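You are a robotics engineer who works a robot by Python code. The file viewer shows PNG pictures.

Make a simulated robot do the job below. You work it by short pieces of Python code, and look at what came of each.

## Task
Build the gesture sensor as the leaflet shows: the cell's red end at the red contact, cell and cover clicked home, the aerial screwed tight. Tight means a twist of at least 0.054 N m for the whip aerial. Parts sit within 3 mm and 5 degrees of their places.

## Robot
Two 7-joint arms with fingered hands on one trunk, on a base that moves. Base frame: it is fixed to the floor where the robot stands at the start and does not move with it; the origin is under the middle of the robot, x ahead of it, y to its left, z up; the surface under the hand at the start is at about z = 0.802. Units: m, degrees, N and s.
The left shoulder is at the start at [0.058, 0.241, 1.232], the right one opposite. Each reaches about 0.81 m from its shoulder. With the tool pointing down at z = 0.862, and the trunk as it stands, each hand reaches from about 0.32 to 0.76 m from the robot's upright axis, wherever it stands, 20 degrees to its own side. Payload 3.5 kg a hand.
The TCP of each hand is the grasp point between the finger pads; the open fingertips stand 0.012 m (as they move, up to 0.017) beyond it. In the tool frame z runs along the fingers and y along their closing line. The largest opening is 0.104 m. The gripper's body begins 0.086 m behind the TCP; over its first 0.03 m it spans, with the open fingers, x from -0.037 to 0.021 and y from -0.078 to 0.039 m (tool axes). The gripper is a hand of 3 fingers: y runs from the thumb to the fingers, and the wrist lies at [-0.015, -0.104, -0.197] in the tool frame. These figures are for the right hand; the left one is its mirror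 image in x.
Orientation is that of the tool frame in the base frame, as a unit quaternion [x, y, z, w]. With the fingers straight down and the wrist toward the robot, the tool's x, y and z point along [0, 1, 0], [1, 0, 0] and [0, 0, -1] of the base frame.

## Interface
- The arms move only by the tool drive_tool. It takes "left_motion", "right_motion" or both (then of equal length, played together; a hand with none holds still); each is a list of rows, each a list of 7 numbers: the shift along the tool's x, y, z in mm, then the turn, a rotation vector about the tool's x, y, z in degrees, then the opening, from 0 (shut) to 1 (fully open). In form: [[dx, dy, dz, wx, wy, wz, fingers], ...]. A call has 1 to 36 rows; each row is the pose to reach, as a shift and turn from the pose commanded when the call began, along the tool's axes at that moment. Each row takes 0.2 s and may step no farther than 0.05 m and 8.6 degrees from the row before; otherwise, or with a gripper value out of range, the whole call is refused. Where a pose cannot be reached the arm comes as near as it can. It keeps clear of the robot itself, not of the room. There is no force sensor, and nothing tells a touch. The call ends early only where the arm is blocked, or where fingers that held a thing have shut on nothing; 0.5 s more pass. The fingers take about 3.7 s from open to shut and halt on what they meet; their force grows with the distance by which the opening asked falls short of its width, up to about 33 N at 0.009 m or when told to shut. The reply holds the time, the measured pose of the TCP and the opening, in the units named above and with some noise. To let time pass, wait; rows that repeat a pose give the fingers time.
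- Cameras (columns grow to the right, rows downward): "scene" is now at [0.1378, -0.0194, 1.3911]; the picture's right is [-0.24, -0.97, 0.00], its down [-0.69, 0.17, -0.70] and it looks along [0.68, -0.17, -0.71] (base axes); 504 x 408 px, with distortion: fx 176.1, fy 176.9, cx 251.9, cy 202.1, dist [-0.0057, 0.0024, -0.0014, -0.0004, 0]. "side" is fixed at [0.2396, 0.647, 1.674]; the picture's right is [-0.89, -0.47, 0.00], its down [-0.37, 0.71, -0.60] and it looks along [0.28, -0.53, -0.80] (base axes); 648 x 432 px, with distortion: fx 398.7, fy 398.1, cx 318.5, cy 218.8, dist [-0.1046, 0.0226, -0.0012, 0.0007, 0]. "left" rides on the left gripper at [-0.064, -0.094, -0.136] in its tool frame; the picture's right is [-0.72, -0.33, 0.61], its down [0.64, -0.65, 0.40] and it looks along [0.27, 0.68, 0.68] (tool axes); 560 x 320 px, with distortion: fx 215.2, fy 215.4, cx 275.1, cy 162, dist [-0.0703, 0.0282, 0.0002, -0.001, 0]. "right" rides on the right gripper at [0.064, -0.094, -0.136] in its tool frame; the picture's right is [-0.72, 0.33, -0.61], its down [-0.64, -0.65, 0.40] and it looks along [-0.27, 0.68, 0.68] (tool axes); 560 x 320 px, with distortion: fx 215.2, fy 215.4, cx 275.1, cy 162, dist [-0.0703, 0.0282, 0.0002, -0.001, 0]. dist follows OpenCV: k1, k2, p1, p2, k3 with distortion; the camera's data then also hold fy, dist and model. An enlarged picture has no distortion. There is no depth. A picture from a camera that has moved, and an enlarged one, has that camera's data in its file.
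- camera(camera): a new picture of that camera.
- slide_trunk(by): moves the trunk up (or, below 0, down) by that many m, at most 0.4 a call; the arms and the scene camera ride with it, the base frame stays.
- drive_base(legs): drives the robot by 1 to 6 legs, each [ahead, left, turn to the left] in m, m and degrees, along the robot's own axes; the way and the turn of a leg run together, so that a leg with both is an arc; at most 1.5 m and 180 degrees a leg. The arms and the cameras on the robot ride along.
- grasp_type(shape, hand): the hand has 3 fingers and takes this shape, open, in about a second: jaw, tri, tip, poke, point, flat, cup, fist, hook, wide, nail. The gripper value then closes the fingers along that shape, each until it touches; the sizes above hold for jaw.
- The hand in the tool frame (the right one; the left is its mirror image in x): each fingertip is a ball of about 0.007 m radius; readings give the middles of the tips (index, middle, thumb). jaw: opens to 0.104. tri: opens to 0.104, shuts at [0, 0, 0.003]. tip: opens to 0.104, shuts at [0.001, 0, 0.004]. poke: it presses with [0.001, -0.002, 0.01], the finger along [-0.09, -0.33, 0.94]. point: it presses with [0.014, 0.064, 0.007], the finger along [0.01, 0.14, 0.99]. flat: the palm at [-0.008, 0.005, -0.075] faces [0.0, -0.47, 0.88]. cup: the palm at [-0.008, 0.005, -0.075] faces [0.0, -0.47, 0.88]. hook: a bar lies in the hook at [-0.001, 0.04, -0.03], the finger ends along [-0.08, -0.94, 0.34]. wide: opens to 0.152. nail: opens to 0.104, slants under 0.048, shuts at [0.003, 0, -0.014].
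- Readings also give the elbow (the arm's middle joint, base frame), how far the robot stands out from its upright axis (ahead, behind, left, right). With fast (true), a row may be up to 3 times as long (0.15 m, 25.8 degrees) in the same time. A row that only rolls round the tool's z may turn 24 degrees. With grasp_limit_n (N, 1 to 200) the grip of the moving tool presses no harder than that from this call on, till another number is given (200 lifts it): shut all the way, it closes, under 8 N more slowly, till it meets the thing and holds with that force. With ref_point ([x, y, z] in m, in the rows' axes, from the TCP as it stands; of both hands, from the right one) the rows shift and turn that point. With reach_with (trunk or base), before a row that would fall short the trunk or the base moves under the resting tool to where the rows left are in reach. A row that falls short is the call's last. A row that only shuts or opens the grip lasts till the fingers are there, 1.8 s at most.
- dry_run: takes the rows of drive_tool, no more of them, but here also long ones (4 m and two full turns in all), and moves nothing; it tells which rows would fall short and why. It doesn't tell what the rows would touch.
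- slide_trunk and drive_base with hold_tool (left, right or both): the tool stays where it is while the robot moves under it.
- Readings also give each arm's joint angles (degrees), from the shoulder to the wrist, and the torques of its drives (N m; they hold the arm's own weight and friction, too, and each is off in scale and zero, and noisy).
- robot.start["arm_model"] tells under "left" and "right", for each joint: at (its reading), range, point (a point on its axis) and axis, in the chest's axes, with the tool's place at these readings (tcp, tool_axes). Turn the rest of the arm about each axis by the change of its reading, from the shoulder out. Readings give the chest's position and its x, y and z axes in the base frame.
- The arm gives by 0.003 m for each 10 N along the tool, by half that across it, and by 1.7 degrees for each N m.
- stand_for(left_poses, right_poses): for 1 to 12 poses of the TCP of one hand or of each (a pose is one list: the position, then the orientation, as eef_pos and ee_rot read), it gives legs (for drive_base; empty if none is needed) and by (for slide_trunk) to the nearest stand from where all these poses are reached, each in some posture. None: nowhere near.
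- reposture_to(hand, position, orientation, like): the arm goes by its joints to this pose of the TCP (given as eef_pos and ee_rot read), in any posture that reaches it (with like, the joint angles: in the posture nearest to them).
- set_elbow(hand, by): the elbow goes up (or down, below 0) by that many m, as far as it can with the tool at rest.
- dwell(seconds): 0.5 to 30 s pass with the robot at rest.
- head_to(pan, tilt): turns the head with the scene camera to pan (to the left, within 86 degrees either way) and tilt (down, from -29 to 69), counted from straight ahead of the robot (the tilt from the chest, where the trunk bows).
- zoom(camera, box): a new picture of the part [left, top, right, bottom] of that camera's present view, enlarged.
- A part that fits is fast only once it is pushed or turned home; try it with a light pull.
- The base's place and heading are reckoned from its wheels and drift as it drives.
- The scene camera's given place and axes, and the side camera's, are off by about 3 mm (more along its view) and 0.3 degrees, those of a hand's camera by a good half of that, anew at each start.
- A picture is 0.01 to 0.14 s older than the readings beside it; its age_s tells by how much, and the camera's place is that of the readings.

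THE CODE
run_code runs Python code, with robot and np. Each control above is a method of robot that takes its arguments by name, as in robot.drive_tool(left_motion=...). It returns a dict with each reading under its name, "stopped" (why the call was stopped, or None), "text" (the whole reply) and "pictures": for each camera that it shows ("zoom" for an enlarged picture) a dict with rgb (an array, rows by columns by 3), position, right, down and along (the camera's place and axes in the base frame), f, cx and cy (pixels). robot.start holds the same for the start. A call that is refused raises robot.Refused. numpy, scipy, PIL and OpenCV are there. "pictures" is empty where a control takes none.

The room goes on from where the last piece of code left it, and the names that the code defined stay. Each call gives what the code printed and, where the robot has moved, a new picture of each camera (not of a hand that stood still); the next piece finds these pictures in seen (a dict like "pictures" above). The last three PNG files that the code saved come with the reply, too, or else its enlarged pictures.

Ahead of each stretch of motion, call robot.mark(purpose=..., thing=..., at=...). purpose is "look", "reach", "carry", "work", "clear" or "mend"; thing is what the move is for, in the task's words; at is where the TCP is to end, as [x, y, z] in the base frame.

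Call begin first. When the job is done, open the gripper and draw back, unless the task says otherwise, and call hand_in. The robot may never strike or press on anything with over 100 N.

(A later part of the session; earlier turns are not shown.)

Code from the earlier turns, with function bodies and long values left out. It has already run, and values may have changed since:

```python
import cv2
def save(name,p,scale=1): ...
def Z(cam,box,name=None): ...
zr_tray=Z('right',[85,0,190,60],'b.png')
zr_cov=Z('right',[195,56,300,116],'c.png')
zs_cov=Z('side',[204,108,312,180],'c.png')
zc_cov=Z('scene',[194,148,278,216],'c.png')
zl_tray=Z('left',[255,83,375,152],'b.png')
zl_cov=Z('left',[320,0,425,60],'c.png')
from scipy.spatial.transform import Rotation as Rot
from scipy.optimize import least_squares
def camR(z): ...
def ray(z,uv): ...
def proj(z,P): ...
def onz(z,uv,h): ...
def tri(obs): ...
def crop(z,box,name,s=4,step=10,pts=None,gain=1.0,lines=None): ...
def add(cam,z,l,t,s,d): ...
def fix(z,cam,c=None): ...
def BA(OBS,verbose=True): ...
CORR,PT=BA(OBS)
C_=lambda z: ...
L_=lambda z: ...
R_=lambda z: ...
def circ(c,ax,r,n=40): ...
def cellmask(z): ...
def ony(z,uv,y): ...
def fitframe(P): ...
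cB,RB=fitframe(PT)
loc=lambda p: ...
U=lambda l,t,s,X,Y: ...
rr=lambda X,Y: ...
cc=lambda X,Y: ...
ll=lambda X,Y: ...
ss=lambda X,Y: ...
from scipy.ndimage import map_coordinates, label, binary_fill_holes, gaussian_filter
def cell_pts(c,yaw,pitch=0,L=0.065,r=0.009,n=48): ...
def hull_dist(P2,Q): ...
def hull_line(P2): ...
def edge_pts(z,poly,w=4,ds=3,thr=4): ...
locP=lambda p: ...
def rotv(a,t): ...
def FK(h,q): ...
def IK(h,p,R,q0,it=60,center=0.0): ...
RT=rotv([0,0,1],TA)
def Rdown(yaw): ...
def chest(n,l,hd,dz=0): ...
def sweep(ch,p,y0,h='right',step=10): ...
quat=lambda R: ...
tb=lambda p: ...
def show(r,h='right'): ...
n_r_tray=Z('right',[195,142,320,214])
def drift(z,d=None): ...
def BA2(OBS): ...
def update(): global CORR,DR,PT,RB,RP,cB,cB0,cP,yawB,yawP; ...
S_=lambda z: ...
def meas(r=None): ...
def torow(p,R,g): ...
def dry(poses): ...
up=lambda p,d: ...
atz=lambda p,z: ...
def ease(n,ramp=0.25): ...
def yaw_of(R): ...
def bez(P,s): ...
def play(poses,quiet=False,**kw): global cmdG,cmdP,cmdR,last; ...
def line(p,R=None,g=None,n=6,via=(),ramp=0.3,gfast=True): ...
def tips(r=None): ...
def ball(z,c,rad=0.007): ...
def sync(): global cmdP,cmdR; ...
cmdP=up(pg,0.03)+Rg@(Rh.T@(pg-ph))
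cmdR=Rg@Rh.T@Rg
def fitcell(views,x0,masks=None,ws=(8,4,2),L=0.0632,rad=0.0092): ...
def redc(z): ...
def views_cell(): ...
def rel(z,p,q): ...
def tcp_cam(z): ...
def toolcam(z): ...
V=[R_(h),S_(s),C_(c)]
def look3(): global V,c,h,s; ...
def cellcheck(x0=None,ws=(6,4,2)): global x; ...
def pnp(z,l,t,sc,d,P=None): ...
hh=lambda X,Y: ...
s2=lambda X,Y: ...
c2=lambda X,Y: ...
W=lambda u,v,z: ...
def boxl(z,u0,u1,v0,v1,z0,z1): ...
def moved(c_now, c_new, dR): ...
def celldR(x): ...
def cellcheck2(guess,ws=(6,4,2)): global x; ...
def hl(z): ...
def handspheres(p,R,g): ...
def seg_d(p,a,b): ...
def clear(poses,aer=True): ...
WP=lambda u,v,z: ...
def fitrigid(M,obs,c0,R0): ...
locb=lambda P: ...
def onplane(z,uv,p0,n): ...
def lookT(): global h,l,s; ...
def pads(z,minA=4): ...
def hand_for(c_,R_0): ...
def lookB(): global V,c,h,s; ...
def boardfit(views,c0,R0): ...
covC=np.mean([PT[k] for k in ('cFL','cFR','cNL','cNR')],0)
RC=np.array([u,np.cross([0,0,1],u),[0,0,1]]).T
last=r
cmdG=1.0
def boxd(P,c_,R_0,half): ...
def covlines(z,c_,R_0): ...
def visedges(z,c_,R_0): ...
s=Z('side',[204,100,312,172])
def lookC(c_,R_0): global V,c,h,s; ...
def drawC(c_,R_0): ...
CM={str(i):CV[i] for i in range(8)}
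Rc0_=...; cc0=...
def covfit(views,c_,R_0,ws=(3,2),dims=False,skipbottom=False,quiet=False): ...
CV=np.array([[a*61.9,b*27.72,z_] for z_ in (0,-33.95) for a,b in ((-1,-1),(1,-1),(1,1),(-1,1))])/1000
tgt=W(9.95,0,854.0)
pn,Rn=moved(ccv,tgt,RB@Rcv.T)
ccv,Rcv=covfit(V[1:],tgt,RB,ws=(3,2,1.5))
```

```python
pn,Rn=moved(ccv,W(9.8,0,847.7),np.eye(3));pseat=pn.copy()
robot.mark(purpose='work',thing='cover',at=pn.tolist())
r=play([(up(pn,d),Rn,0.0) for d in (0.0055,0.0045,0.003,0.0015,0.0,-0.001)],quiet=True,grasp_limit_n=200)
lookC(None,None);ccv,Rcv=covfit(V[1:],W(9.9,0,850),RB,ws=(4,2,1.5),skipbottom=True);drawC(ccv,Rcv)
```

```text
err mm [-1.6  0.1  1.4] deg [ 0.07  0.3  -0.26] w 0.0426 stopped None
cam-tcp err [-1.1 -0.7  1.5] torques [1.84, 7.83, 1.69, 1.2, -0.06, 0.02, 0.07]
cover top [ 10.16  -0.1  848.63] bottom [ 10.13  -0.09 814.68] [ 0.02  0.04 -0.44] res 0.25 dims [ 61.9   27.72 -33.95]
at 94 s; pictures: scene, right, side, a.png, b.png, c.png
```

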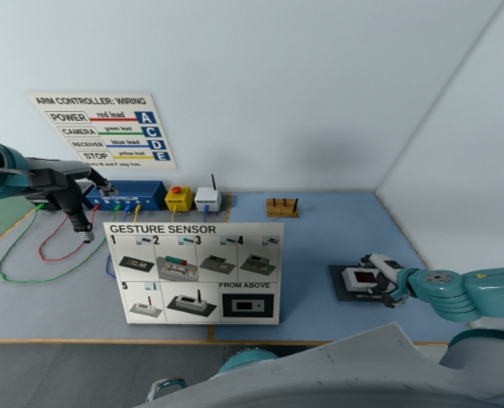

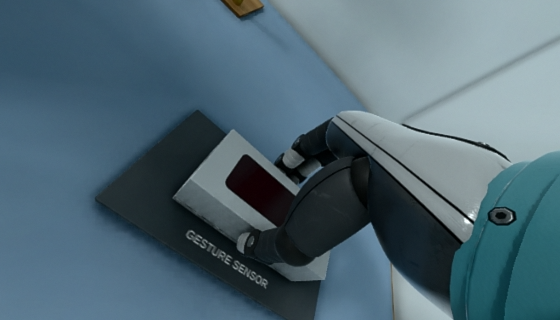

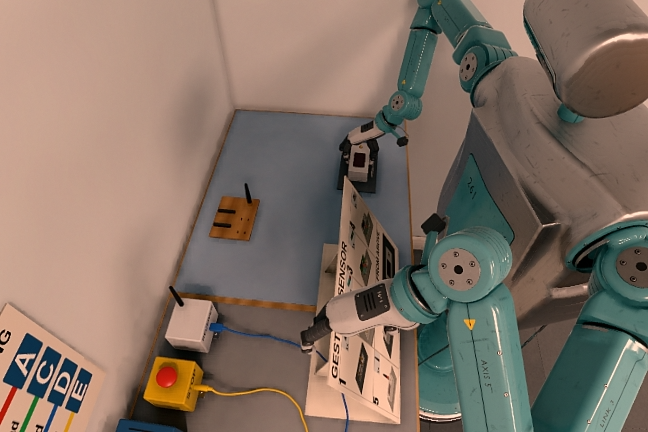

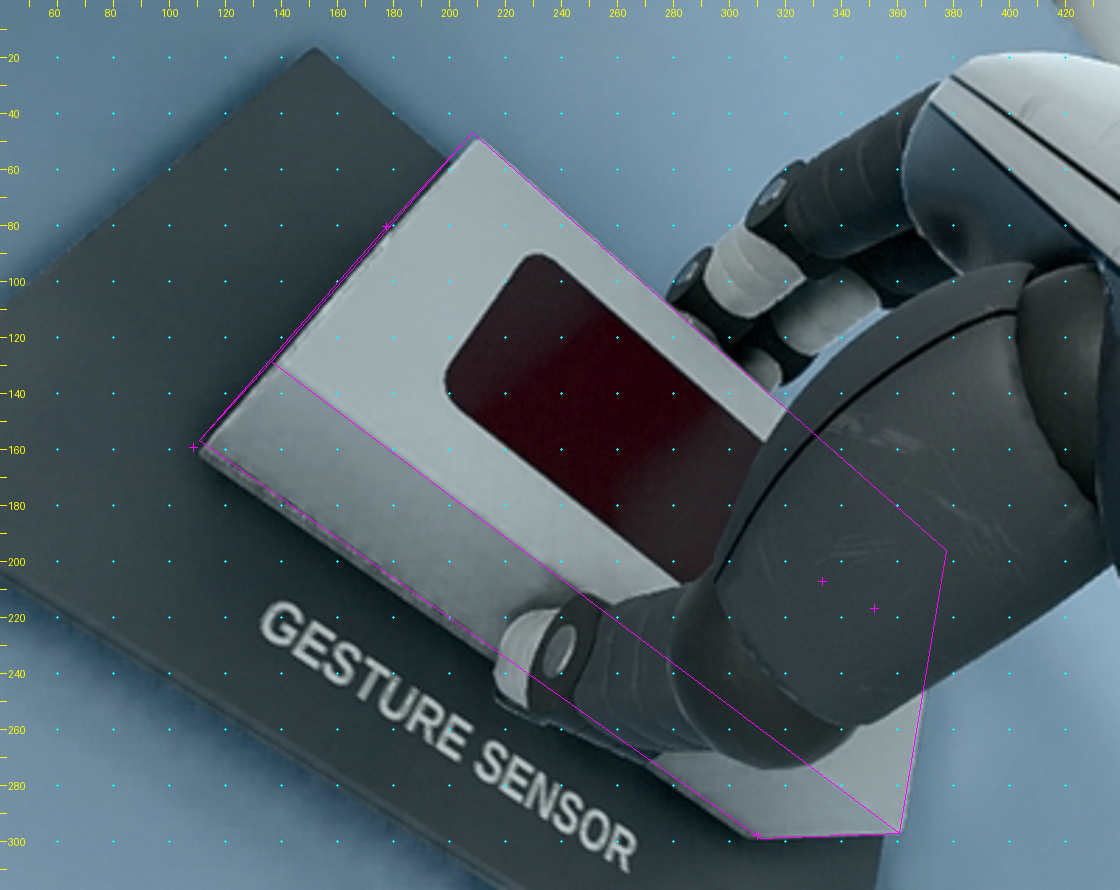

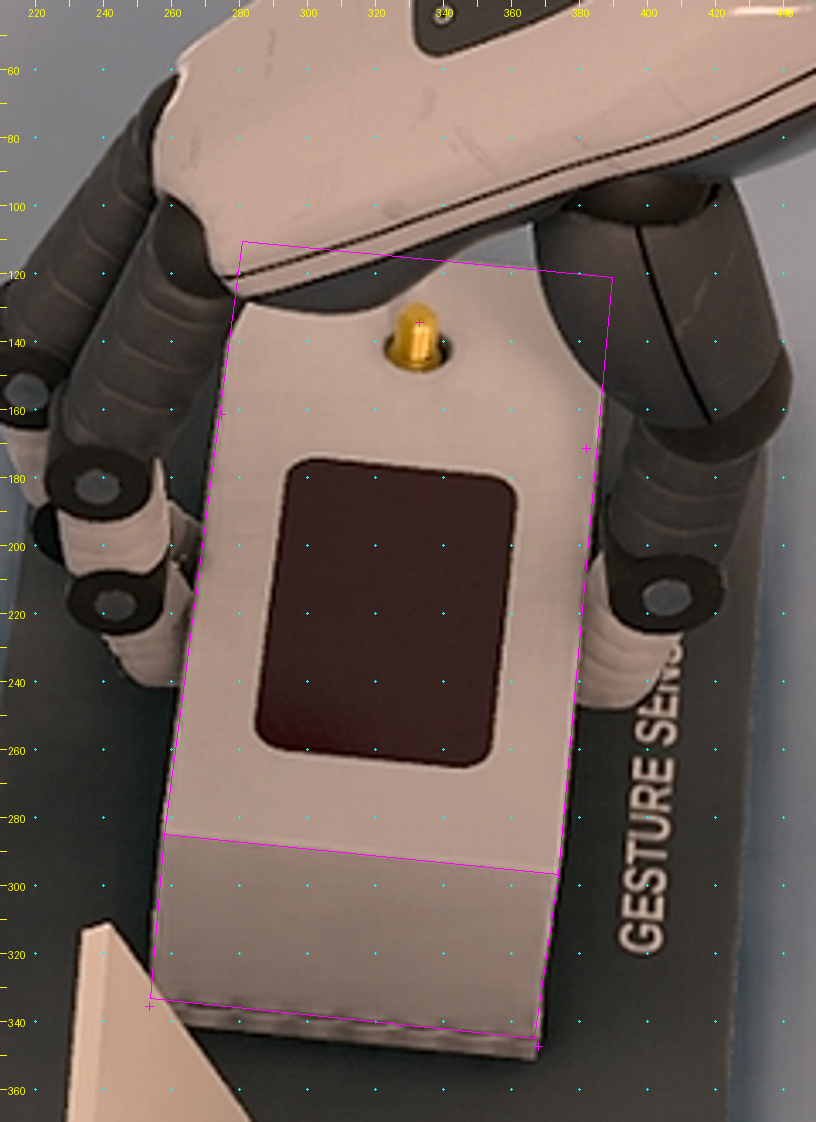

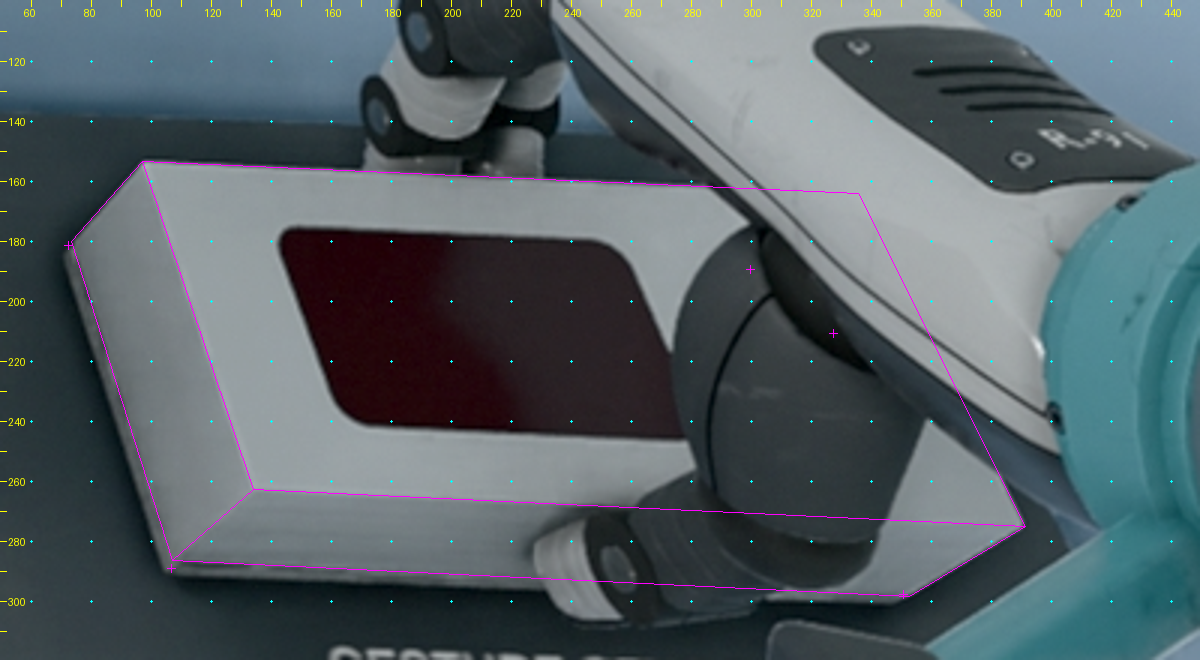

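```python
def winc(z):
    a=z['rgb'].astype(float);g=gaussian_filter(a[...,1],0.5)[160:280,275:372];lo=np.percentile(g,20);hi=np.percentile(g,85)
    m=g<(lo+hi)/2;lab,n=label(m);k=np.argmax(np.bincount(lab.ravel())[1:])+1;reg=cv2.dilate((lab==k).astype(np.uint8),np.ones((3,3)))>0
    w=np.clip(((lo+hi)/2-g)/(hi-lo)*1.5+0.5,0,1)*reg;yy,xx=np.mgrid[160:280,275:372];return round((w*xx).sum()/w.sum(),2),round((w*yy).sum()/w.sum(),2)
print(winc(s))
r=play([(up(pseat,d),cmdR,0.0) for d in (-0.003,-0.006,-0.009,-0.0115,-0.0125)],quiet=True)
lookC(None,None);ccv,Rcv=covfit(V[1:],ccv,Rcv,ws=(3,2,1.5),skipbottom=True);drawC(ccv,Rcv);print(winc(s))
```

```text
(np.float64(323.36), np.float64(219.98))
  err mm [ 0.1  0.1 11.3] deg [ 0.03  0.05 -0.16] w 0.0429 stopped None
cam-tcp err [ 0.7  0.5 11.2] torques [-1.67, 2.85, -2.3, -2.36, 1.15, 0.73, -0.21]
cover top [ 10.12  -0.06 848.45] bottom [ 10.11  -0.09 814.5 ] [-0.05  0.02 -0.45] res 0.25 dims [ 61.9   27.72 -33.95]
(np.float64(323.34), np.float64(220.35))
at 96 s; pictures: scene, side, a.png, b.png, c.png
```

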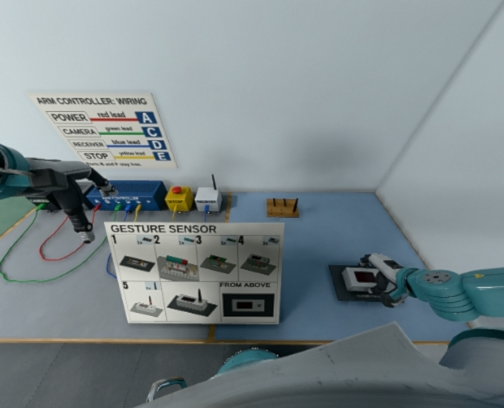

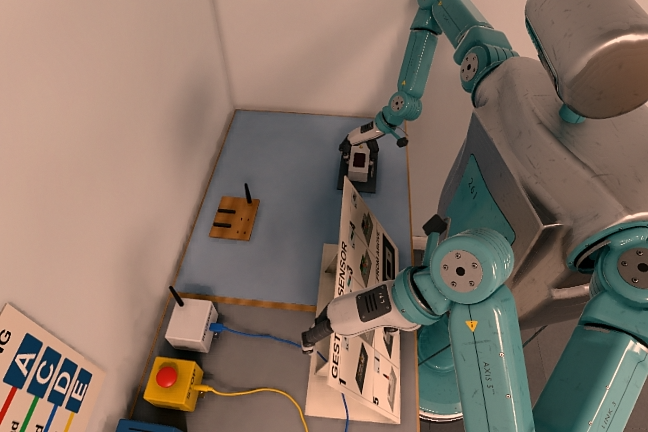

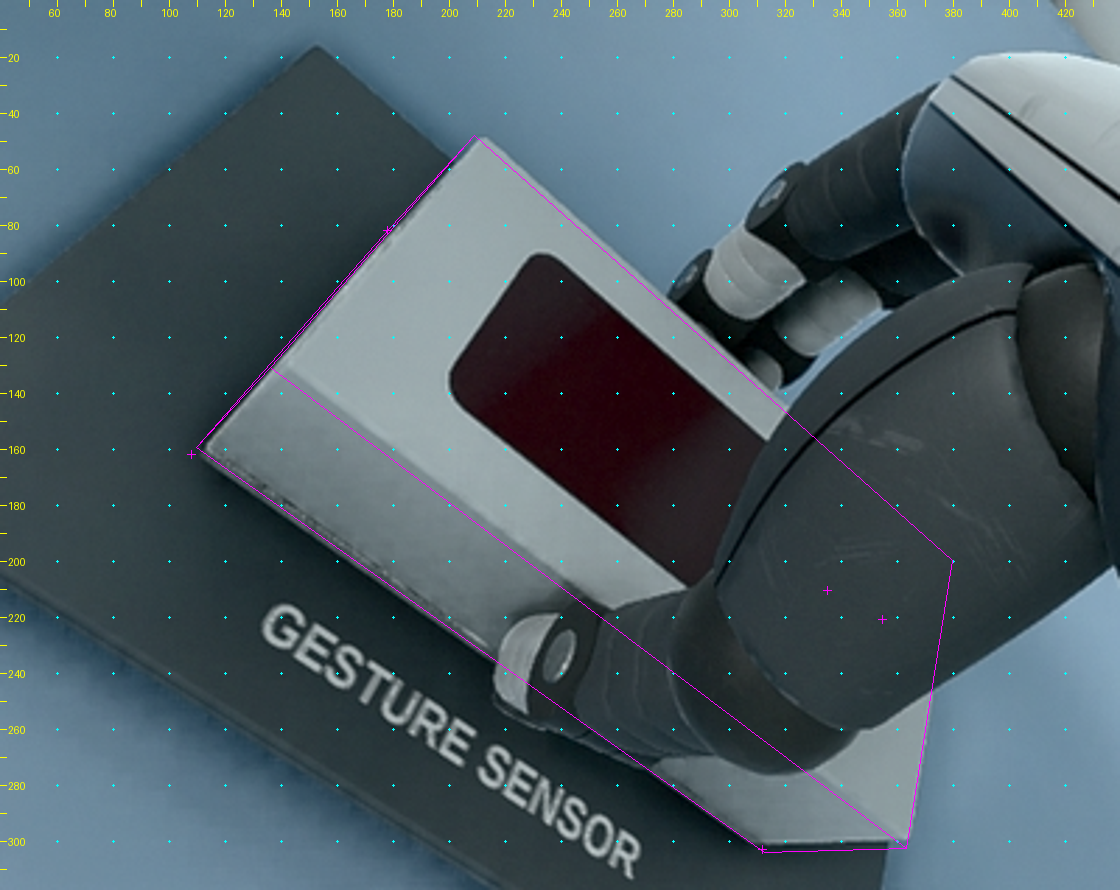

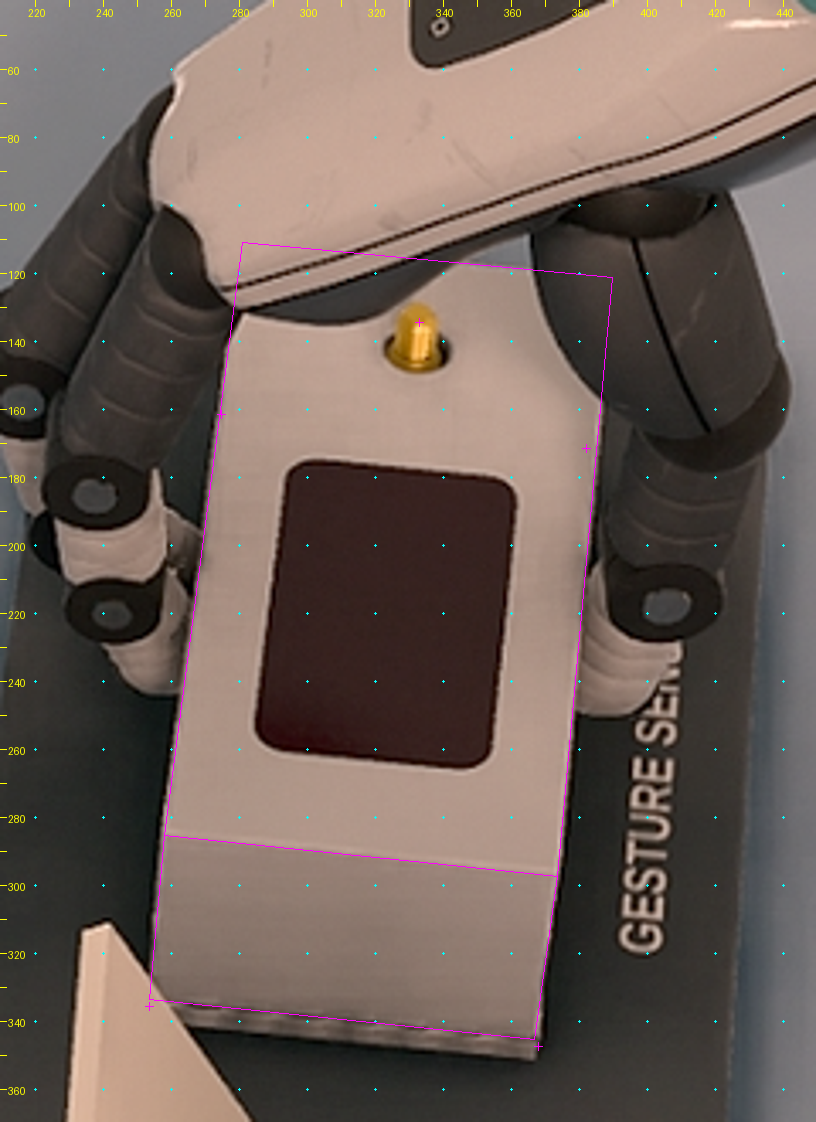

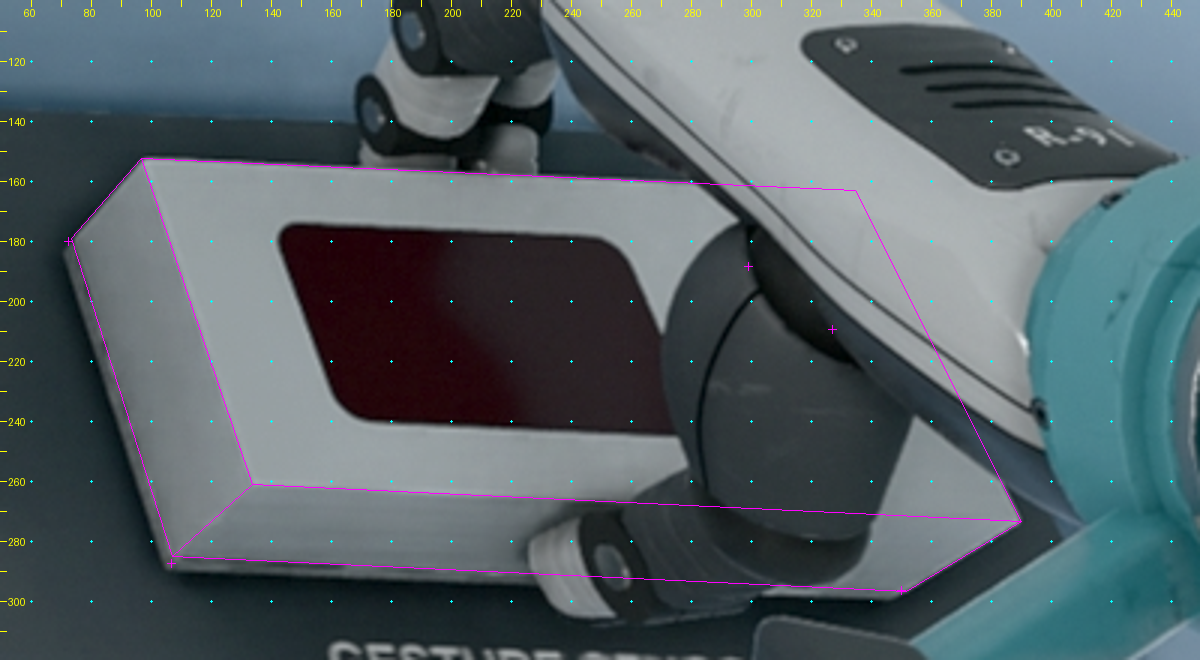

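```python
hz=Z('right',[160,182,254,236]);crop(hz,(0,0,560,318),'a.png',2.2,gain=1.6)
crop(s,(240,310,390,365),'b.png',8,gain=1.6)
hz2=Z('right',[245,245,339,299]);crop(hz2,(0,0,560,318),'c.png',2.2,gain=1.6)
```

```text
at 96 s; pictures: a.png, b.png, c.png
```

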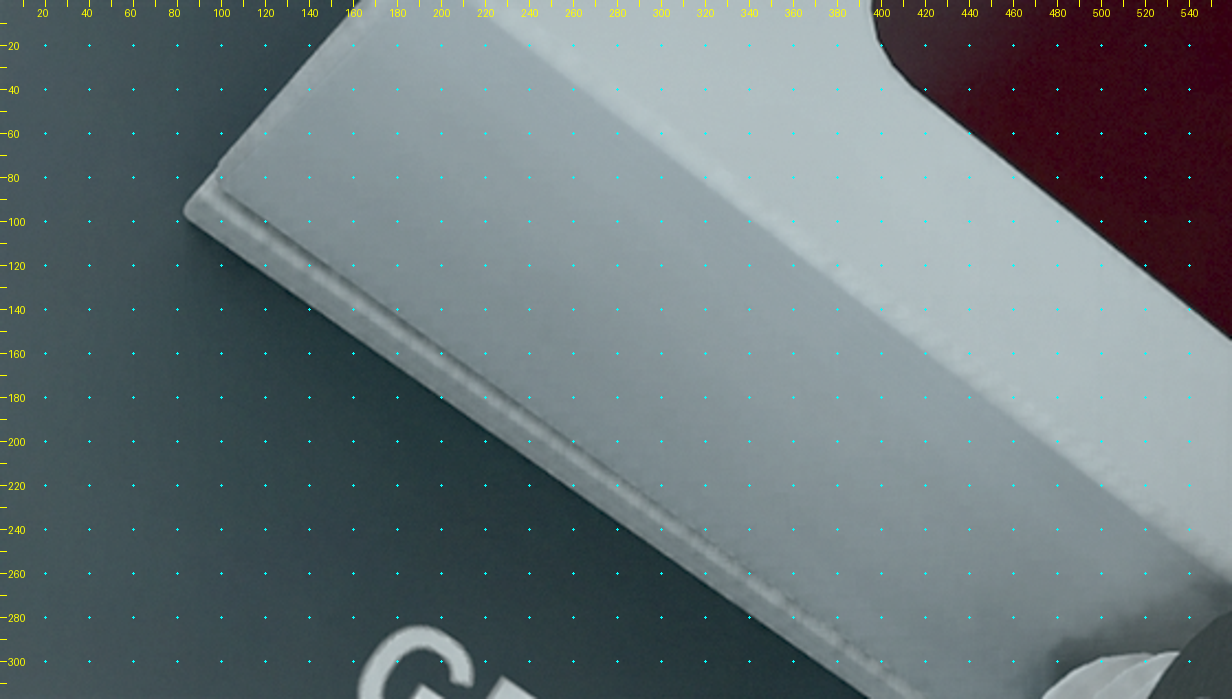

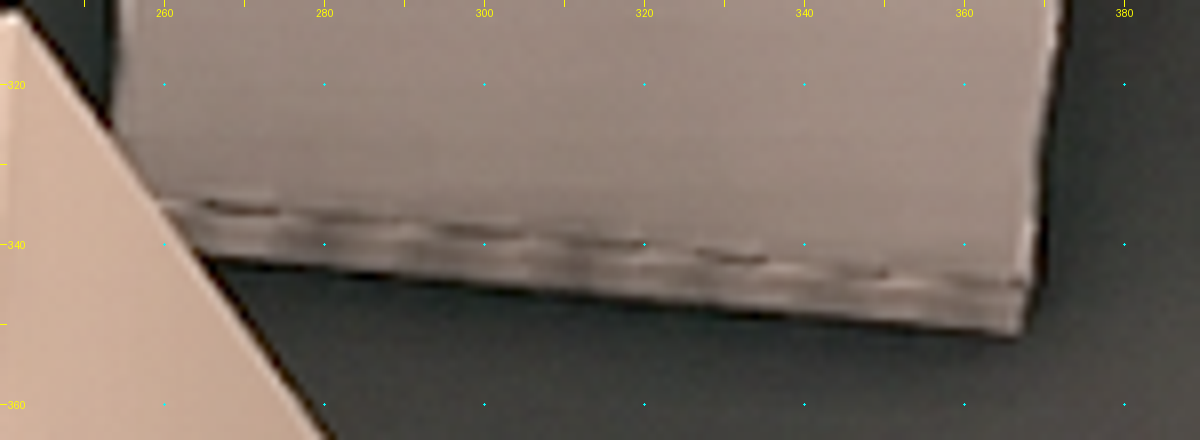

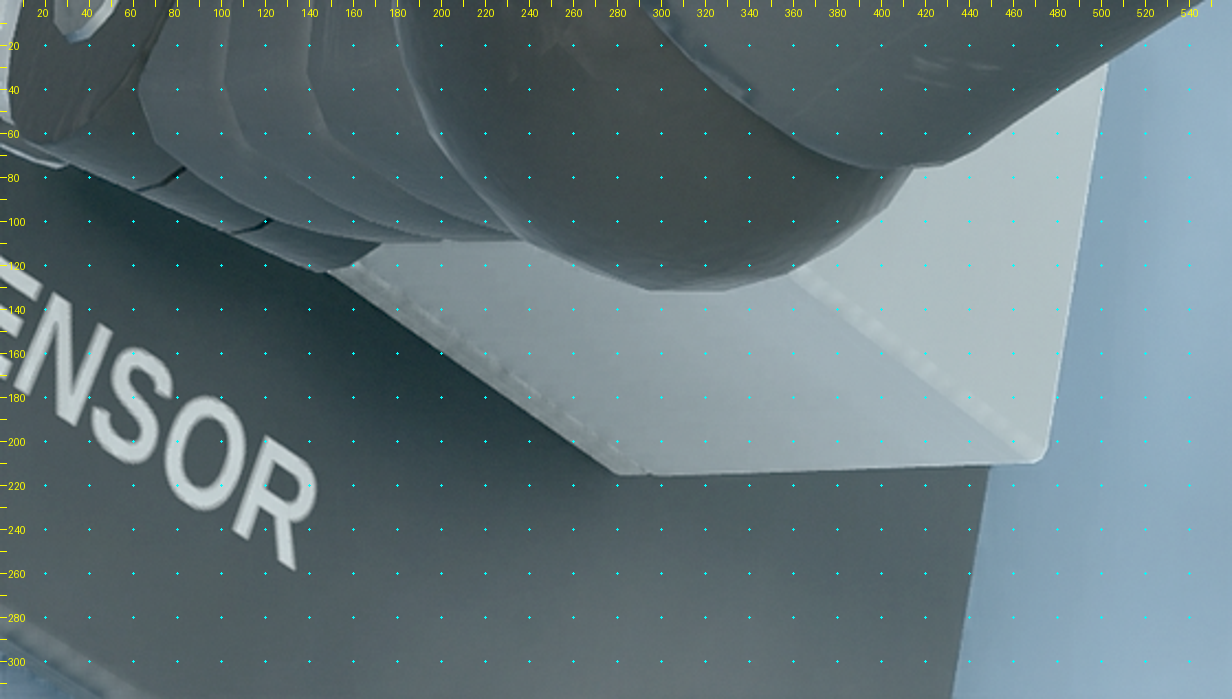

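```python
r=play([(up(pseat,d),cmdR,0.0) for d in (-0.008,-0.003,0.0005,0.0025)],quiet=True)
lookC(None,None);ccv,Rcv=covfit(V[1:],ccv,Rcv,ws=(4,2,1.5),skipbottom=True);drawC(ccv,Rcv);print(winc(s))
def force(tau,tau0,q):
    pp,RR,pts,axs=FK('right',q);J=np.cross(axs,pp-pts);Rch=np.array(last['chest axes']).T
    w=1/np.array([.4,.4,.25,.25,.08,.08,.04]);F=np.linalg.lstsq(J*w[:,None],(np.array(tau)-tau0)*w,rcond=None)[0];return (Rch@F).round(1)
tau0=np.array([2.58,8.8,1.94,1.2,-0.3,-0.22,0.08])
print('pull',force(last['right_joint torques'],tau0,last['right_joint angles']),'press',force([-1.67,2.85,-2.3,-2.36,1.15,0.73,-0.21],tau0,last['right_joint angles']),force([1.84,7.83,1.69,1.2,-0.06,0.02,0.07],tau0,last['right_joint angles']))
```

```text
err mm [-1.4  1.7 -2.5] deg [ 0.04  0.46 -0.  ] w 0.0425 stopped None
cam-tcp err [-1.1  0.1 -1.3] torques [3.46, 10.1, 2.42, 1.9, -0.47, -0.55, 0.1]
cover top [ 10.21  -0.07 848.43] bottom [ 10.19  -0.04 814.48] [ 0.04  0.03 -0.45] res 0.25 dims [ 61.9   27.72 -33.95]
(np.float64(323.33), np.float64(220.29))
pull [-1.3 -1.6  6.9] press [  3.9   2.9 -31.4] [-0.2  0.7 -3.3]
at 97 s; pictures: scene, side, a.png, b.png, c.png
```

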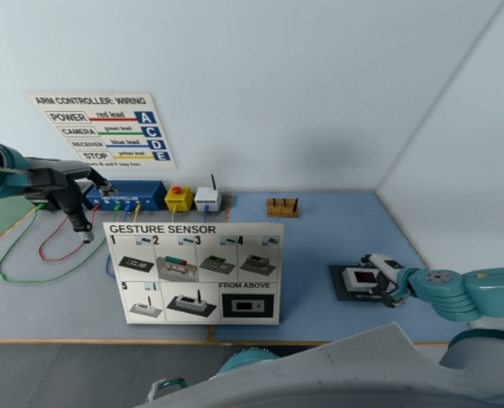

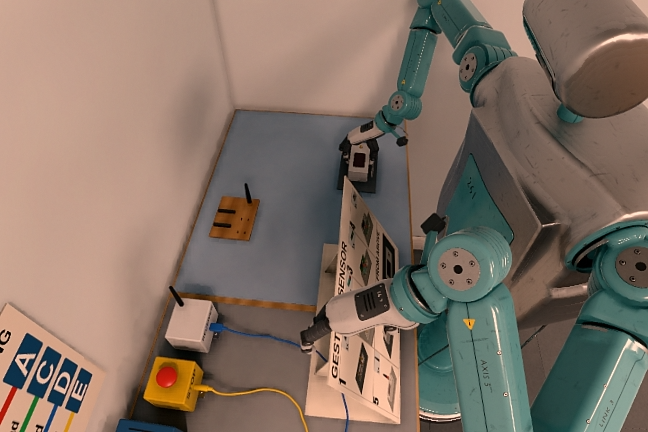

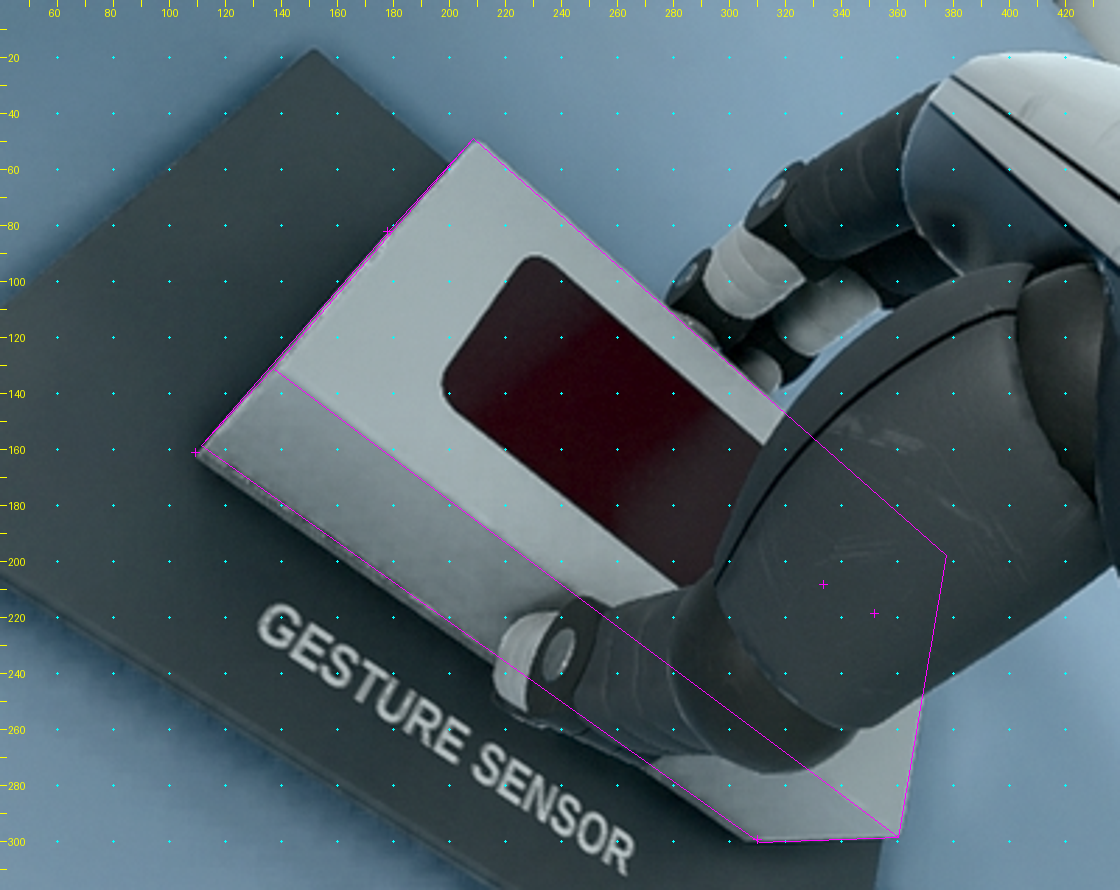

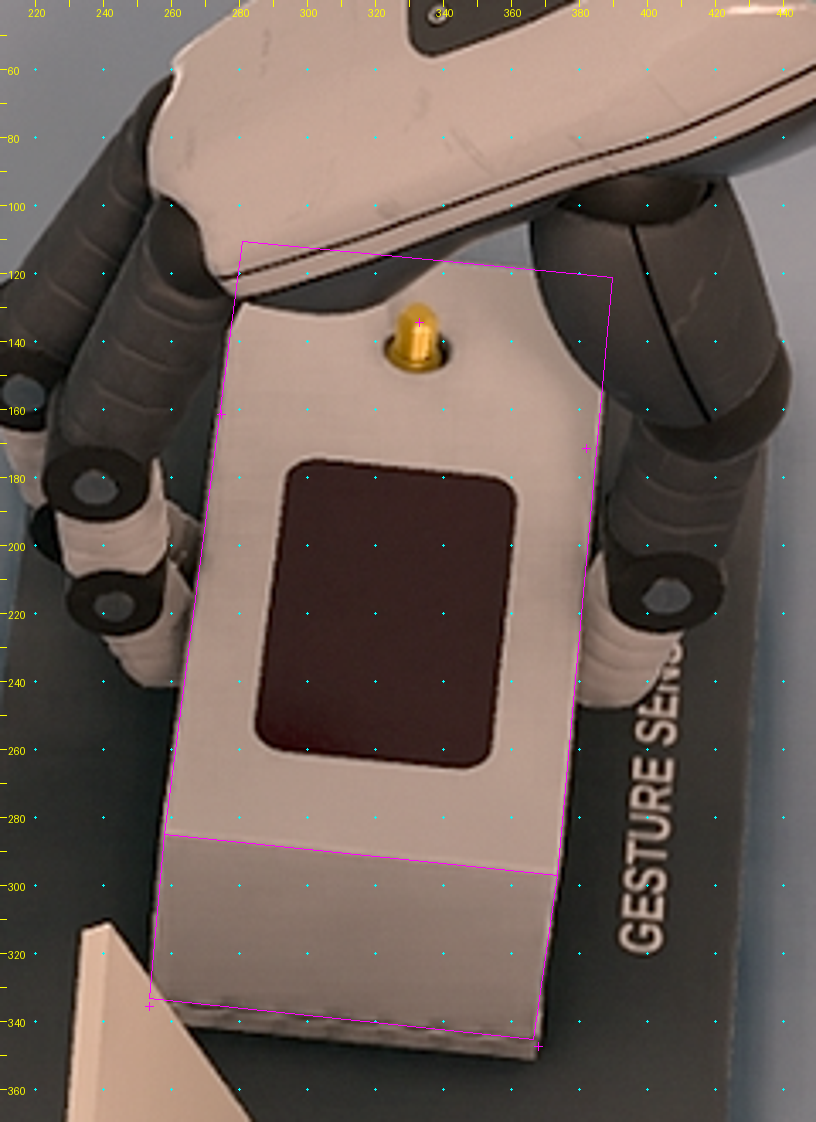

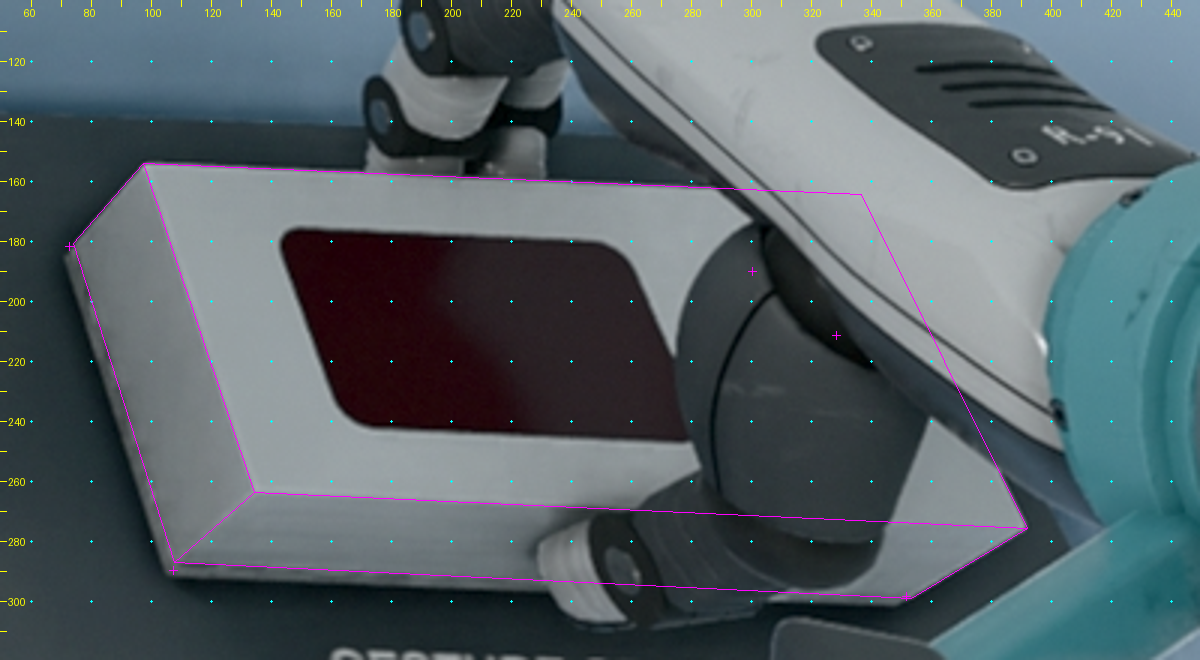

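```python
pe=atz(pseat+RT@[0.025,0,0],0.882)
robot.mark(purpose='clear',thing='cover',at=pe.tolist())
pq=up(pseat,-0.001)
poses=[(pq,cmdR,0.0),(pq,cmdR,0.66)]+[(bez([pq,up(pq,0.03),up(pq,0.045),pe],s_),cmdR,0.9) for s_ in ease(6)]
r=play(poses,quiet=True)
lookC(None,None);ccv,Rcv=covfit(V[1:],ccv,Rcv,ws=(3,2,1.5),skipbottom=True);print(winc(s))
def aer_sil(z,b,ax,prof):
    # silhouettes of nut and whip, as two convex outlines
    hn,rn,r0,r1,H=prof
    return [proj(z,np.vstack([circ(b,ax,rn),circ(b+ax*hn,ax,rn)])),proj(z,np.vstack([circ(b+ax*hn,ax,r0),circ(b+ax*(H-0.003),ax,r1),circ(b+ax*H,ax,r1*0.55)]))]
def axof(x): a=np.array([x[3],x[4],1.]);return a/np.linalg.norm(a)
def aerfit(views,x0,prof,ws=(4,3,2),free=False):
    x=np.r_[x0,prof]
    for w in ws:
        E=[]
        for z in views:
            N,Wp=aer_sil(z,x[:3],axof(x),x[5:]);e0=edge_pts(z,hull_line(N),w,ds=1.5,thr=5);e1=edge_pts(z,hull_line(Wp),w,ds=2,thr=7)
            e0=e0[hull_dist(Wp,e0)>1.5] if len(e0) else e0
            if len(e1):
                dark=cv2.erode(z['rgb'].max(2).astype(np.uint8),np.ones((7,7)));e1=e1[dark[e1[:,1].round().astype(int),e1[:,0].round().astype(int)]<32]
            E.append((e0,e1))
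        def f(y):
            r=[]
            for z,ee in zip(views,E):
                for P2,e in zip(aer_sil(z,y[:3],axof(y),y[5:]),ee):
                    if len(e): r.append(hull_dist(P2,e))
            return np.concatenate(r)
        if free: s_=least_squares(f,x,loss='cauchy',f_scale=0.5,x_scale=[.001]*3+[.02]*2+[.001]*5);x=s_.x
        else: s_=least_squares(lambda y:f(np.r_[y,prof]),x[:5],loss='cauchy',f_scale=0.5,x_scale=[.001]*3+[.02]*2);x[:5]=s_.x
    print('aerial foot',x[:3],'in base',loc(x[:3]).round(2),'tilt u,v',np.degrees(axof(x)@RB)[:2].round(2),'prof',(x[5:]*1000).round(1),'res',np.median(abs(s_.fun)).round(2),[(len(a),len(b)) for a,b in E])
    return x[:5],x[5:]
sA=S_(Z('side',[180,175,288,247]));cA=C_(Z('scene',[240,172,324,240]))
xa,prof=aerfit([sA,cA,R_(n_r_tray),drift(R_(zr_tray)),drift(L_(zl_tray))],np.r_[atz(PT['atip'],0.8068),0,0],np.array([0.011,0.0078,0.0066,0.0043,0.087]),free=True)
for z,n,b,sc in ((sA,'a.png',(360,40,470,200),6),(drift(R_(zr_tray)),'b.png',(340,55,470,260),5)):
    crop(z,b,n,sc,gain=1.6,lines=[hull_line(p_) for p_ in aer_sil(z,xa[:3],axof(xa),prof)])
stud=PT['stud'];pa=up(xa[:3],0.035)
d=dry([(up(pa,0.08),Rdown(60)),(up(pa,0.08),Rdown(85)),(pa,Rdown(85)),(up(pa,0.06),Rdown(85)),(atz((pa+stud)/2,0.91),Rdown(140)),(atz(stud,0.9),Rdown(190))])
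```

```text
err mm [ 1.  -0.1  0. ] deg [-0.09  0.27 -0.  ] w 0.095 stopped None
cam-tcp err [ 0.2 -0.6 -0.7] torques [3.48, 8.41, 2.38, 0.92, -0.31, -0.07, 0.09]
cover top [ 10.2   -0.1  848.42] bottom [ 10.16   0.06 814.47] [ 0.27  0.07 -0.46] res 0.25 dims [ 61.9   27.72 -33.95]
(np.float64(323.35), np.float64(220.32))
aerial foot [0.7357 0.1088 0.807 ] in base [-177.37  291.01  806.96] tilt u,v [0.21 0.04] prof [12.1  7.2  6.9  4.2 86.8] res 0.25 [(36, 140), (27, 96), (38, 127), (55, 181), (31, 137)]
every row is in reach
right fingertips at the last pose, as now bent (base frame): [[0.486, -0.22, 0.896], [0.483, -0.204, 0.896], [0.592, -0.196, 0.897]]
at 99 s; pictures: scene, right, side, c.png, a.png, b.png
```

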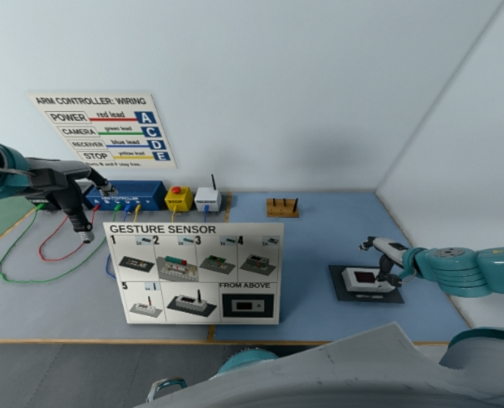

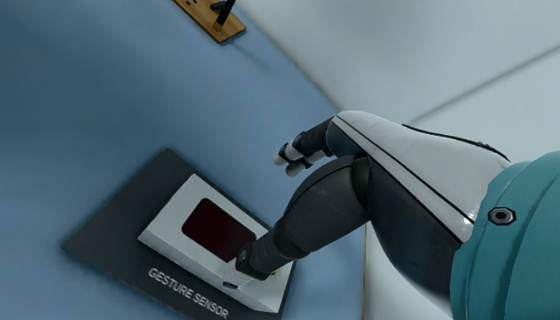

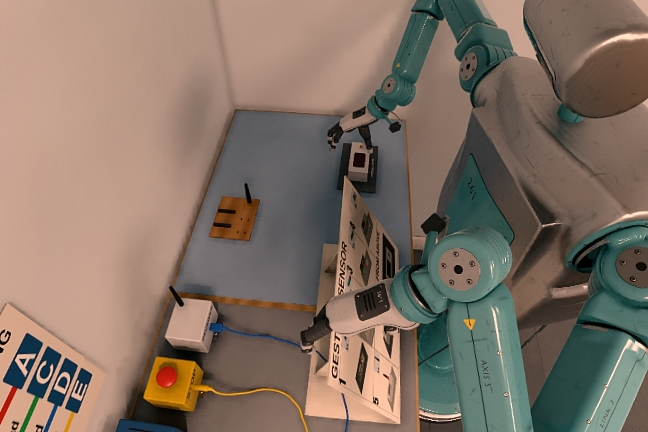

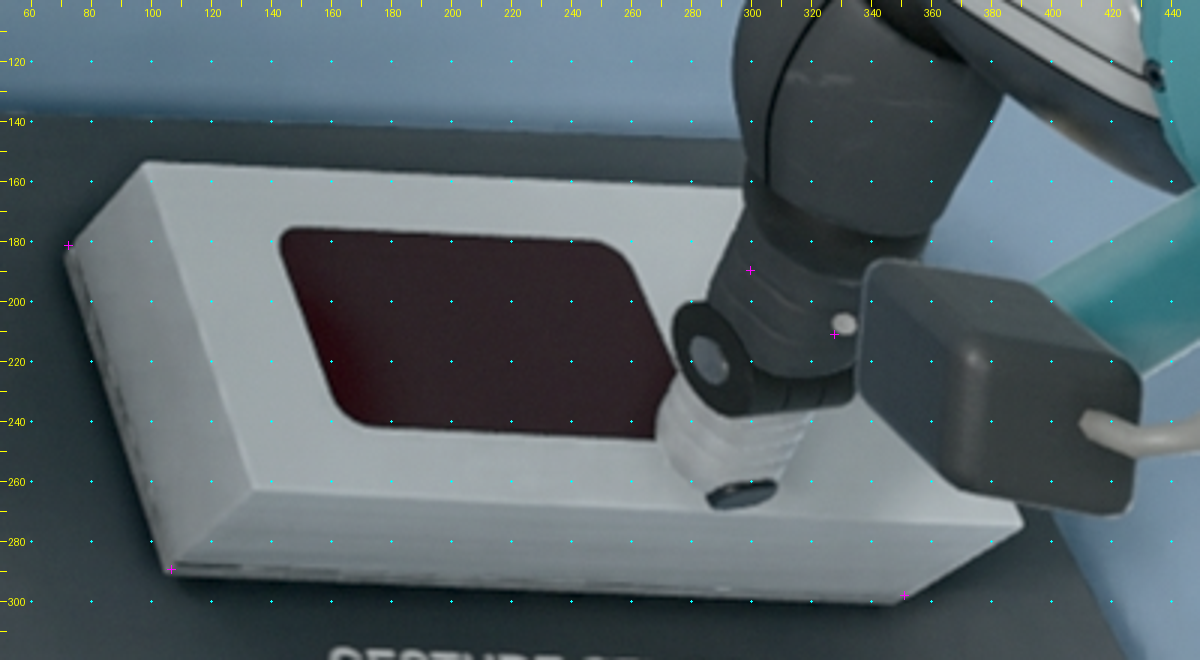

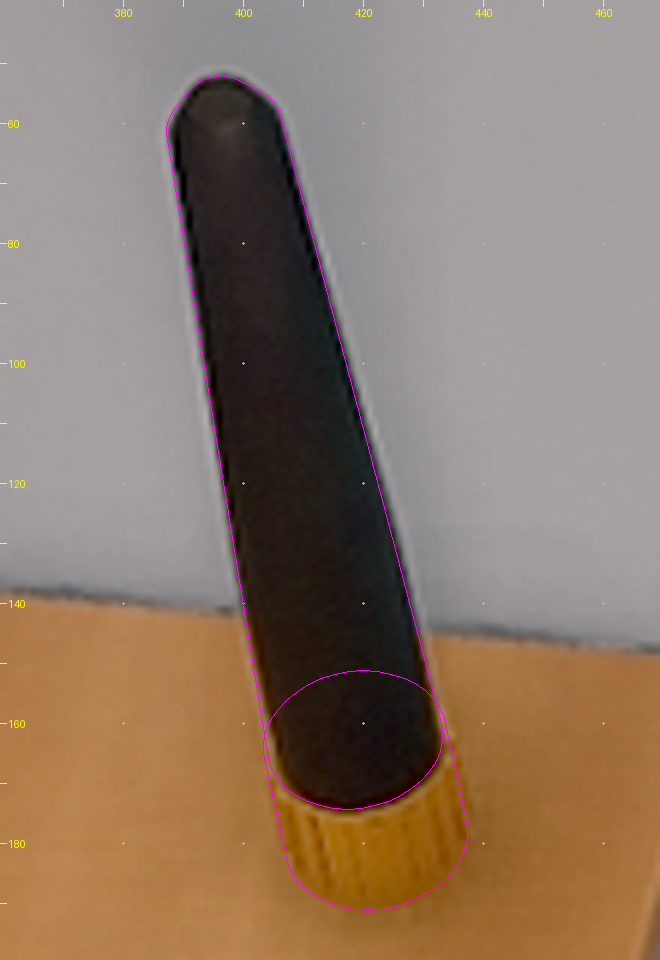

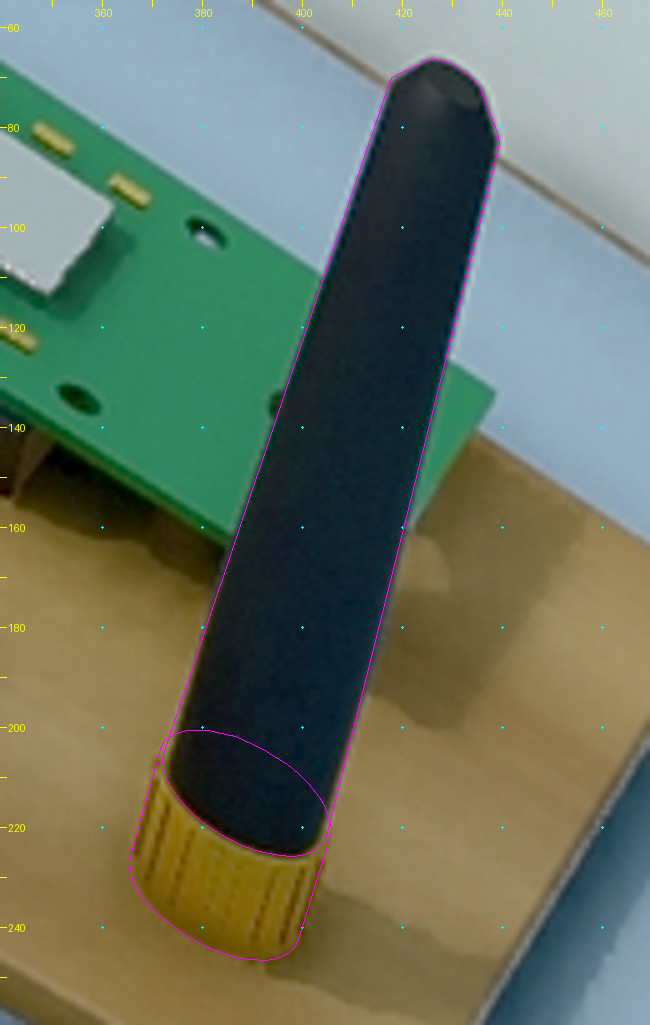

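```python
print(cmdP,yaw_of(cmdR),cmdG)
print(xa,prof,stud)
```

```text
[ 0.5511 -0.1553  0.882 ] 19.953533993978894 0.9
[ 0.7357  0.1088  0.807   0.0019 -0.0032] [0.0121 0.0072 0.0069 0.0042 0.0868] [ 0.5391 -0.2053  0.8543]
at 99 s; pictures: none, as the robot has not moved
```

```python
sA=Z('side',[180,175,288,247],'sA.png');cA=Z('scene',[240,172,324,240],'cA.png')
xa2,_=aerfit([S_(sA),C_(cA)],xa,prof)
full=robot.camera(camera='side')['pictures']['side'];save('full.png',full)
print(last['right_joint angles'] if 'right_joint angles' in last else [k for k in last])
print([ (j['at'],j['range']) for j in robot.start['arm_model']['right']['joints']] if 'joints' in robot.start['arm_model']['right'] else robot.start['arm_model']['right'])
```

```text
aerial foot [0.7355 0.1087 0.8067] in base [-177.36  290.81  806.74] tilt u,v [0.26 0.14] prof [12.1  7.2  6.9  4.2 86.8] res 0.25 [(38, 140), (29, 96)]
[21.2, 106.7, -71.2, 139.1, -3.1, -42.6, 110.8]
{'at': [58.1, 45.89, -36.19, 143.81, 52.07, -115.16, 65.27], 'range': [[-66.0, 170.0], [-23.0, 147.0], [-147.0, 147.0], [2.0, 144.0], [-164.0, 164.0], [-115.0, 115.0], [-172.0, 172.0]], 'point': [[0.02, -0.1735, 0.0], [0.02, -0.2405, 0.0], [0.0735, -0.3055, -0.0333], [0.2208, -0.4453, -0.0977], [0.2479, -0.3747, -0.0425], [0.2456, -0.219, 0.0652], [0.283, -0.219, 0.0249]], 'axis': [[0.0, -1.0, 0.0], [-0.5285, 0.0, -0.849], [0.5909, -0.718, -0.3678], [-0.1799, -0.5617, 0.8075], [-0.0126, 0.8222, 0.5691], [0.6653, -0.418, 0.6186], [0.681, 0.0001, -0.7323]], 'slides': [False, False, False, False, False, False, False], 'tcp': [0.3698, -0.2039, -0.1202], 'tool_axes': [[-0.0004, 1.0, -0.0002], [0.9947, 0.0004, 0.1031], [0.1031, -0.0002, -0.9947]]}
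at 99 s; pictures: sA.png, cA.png, full.png
```

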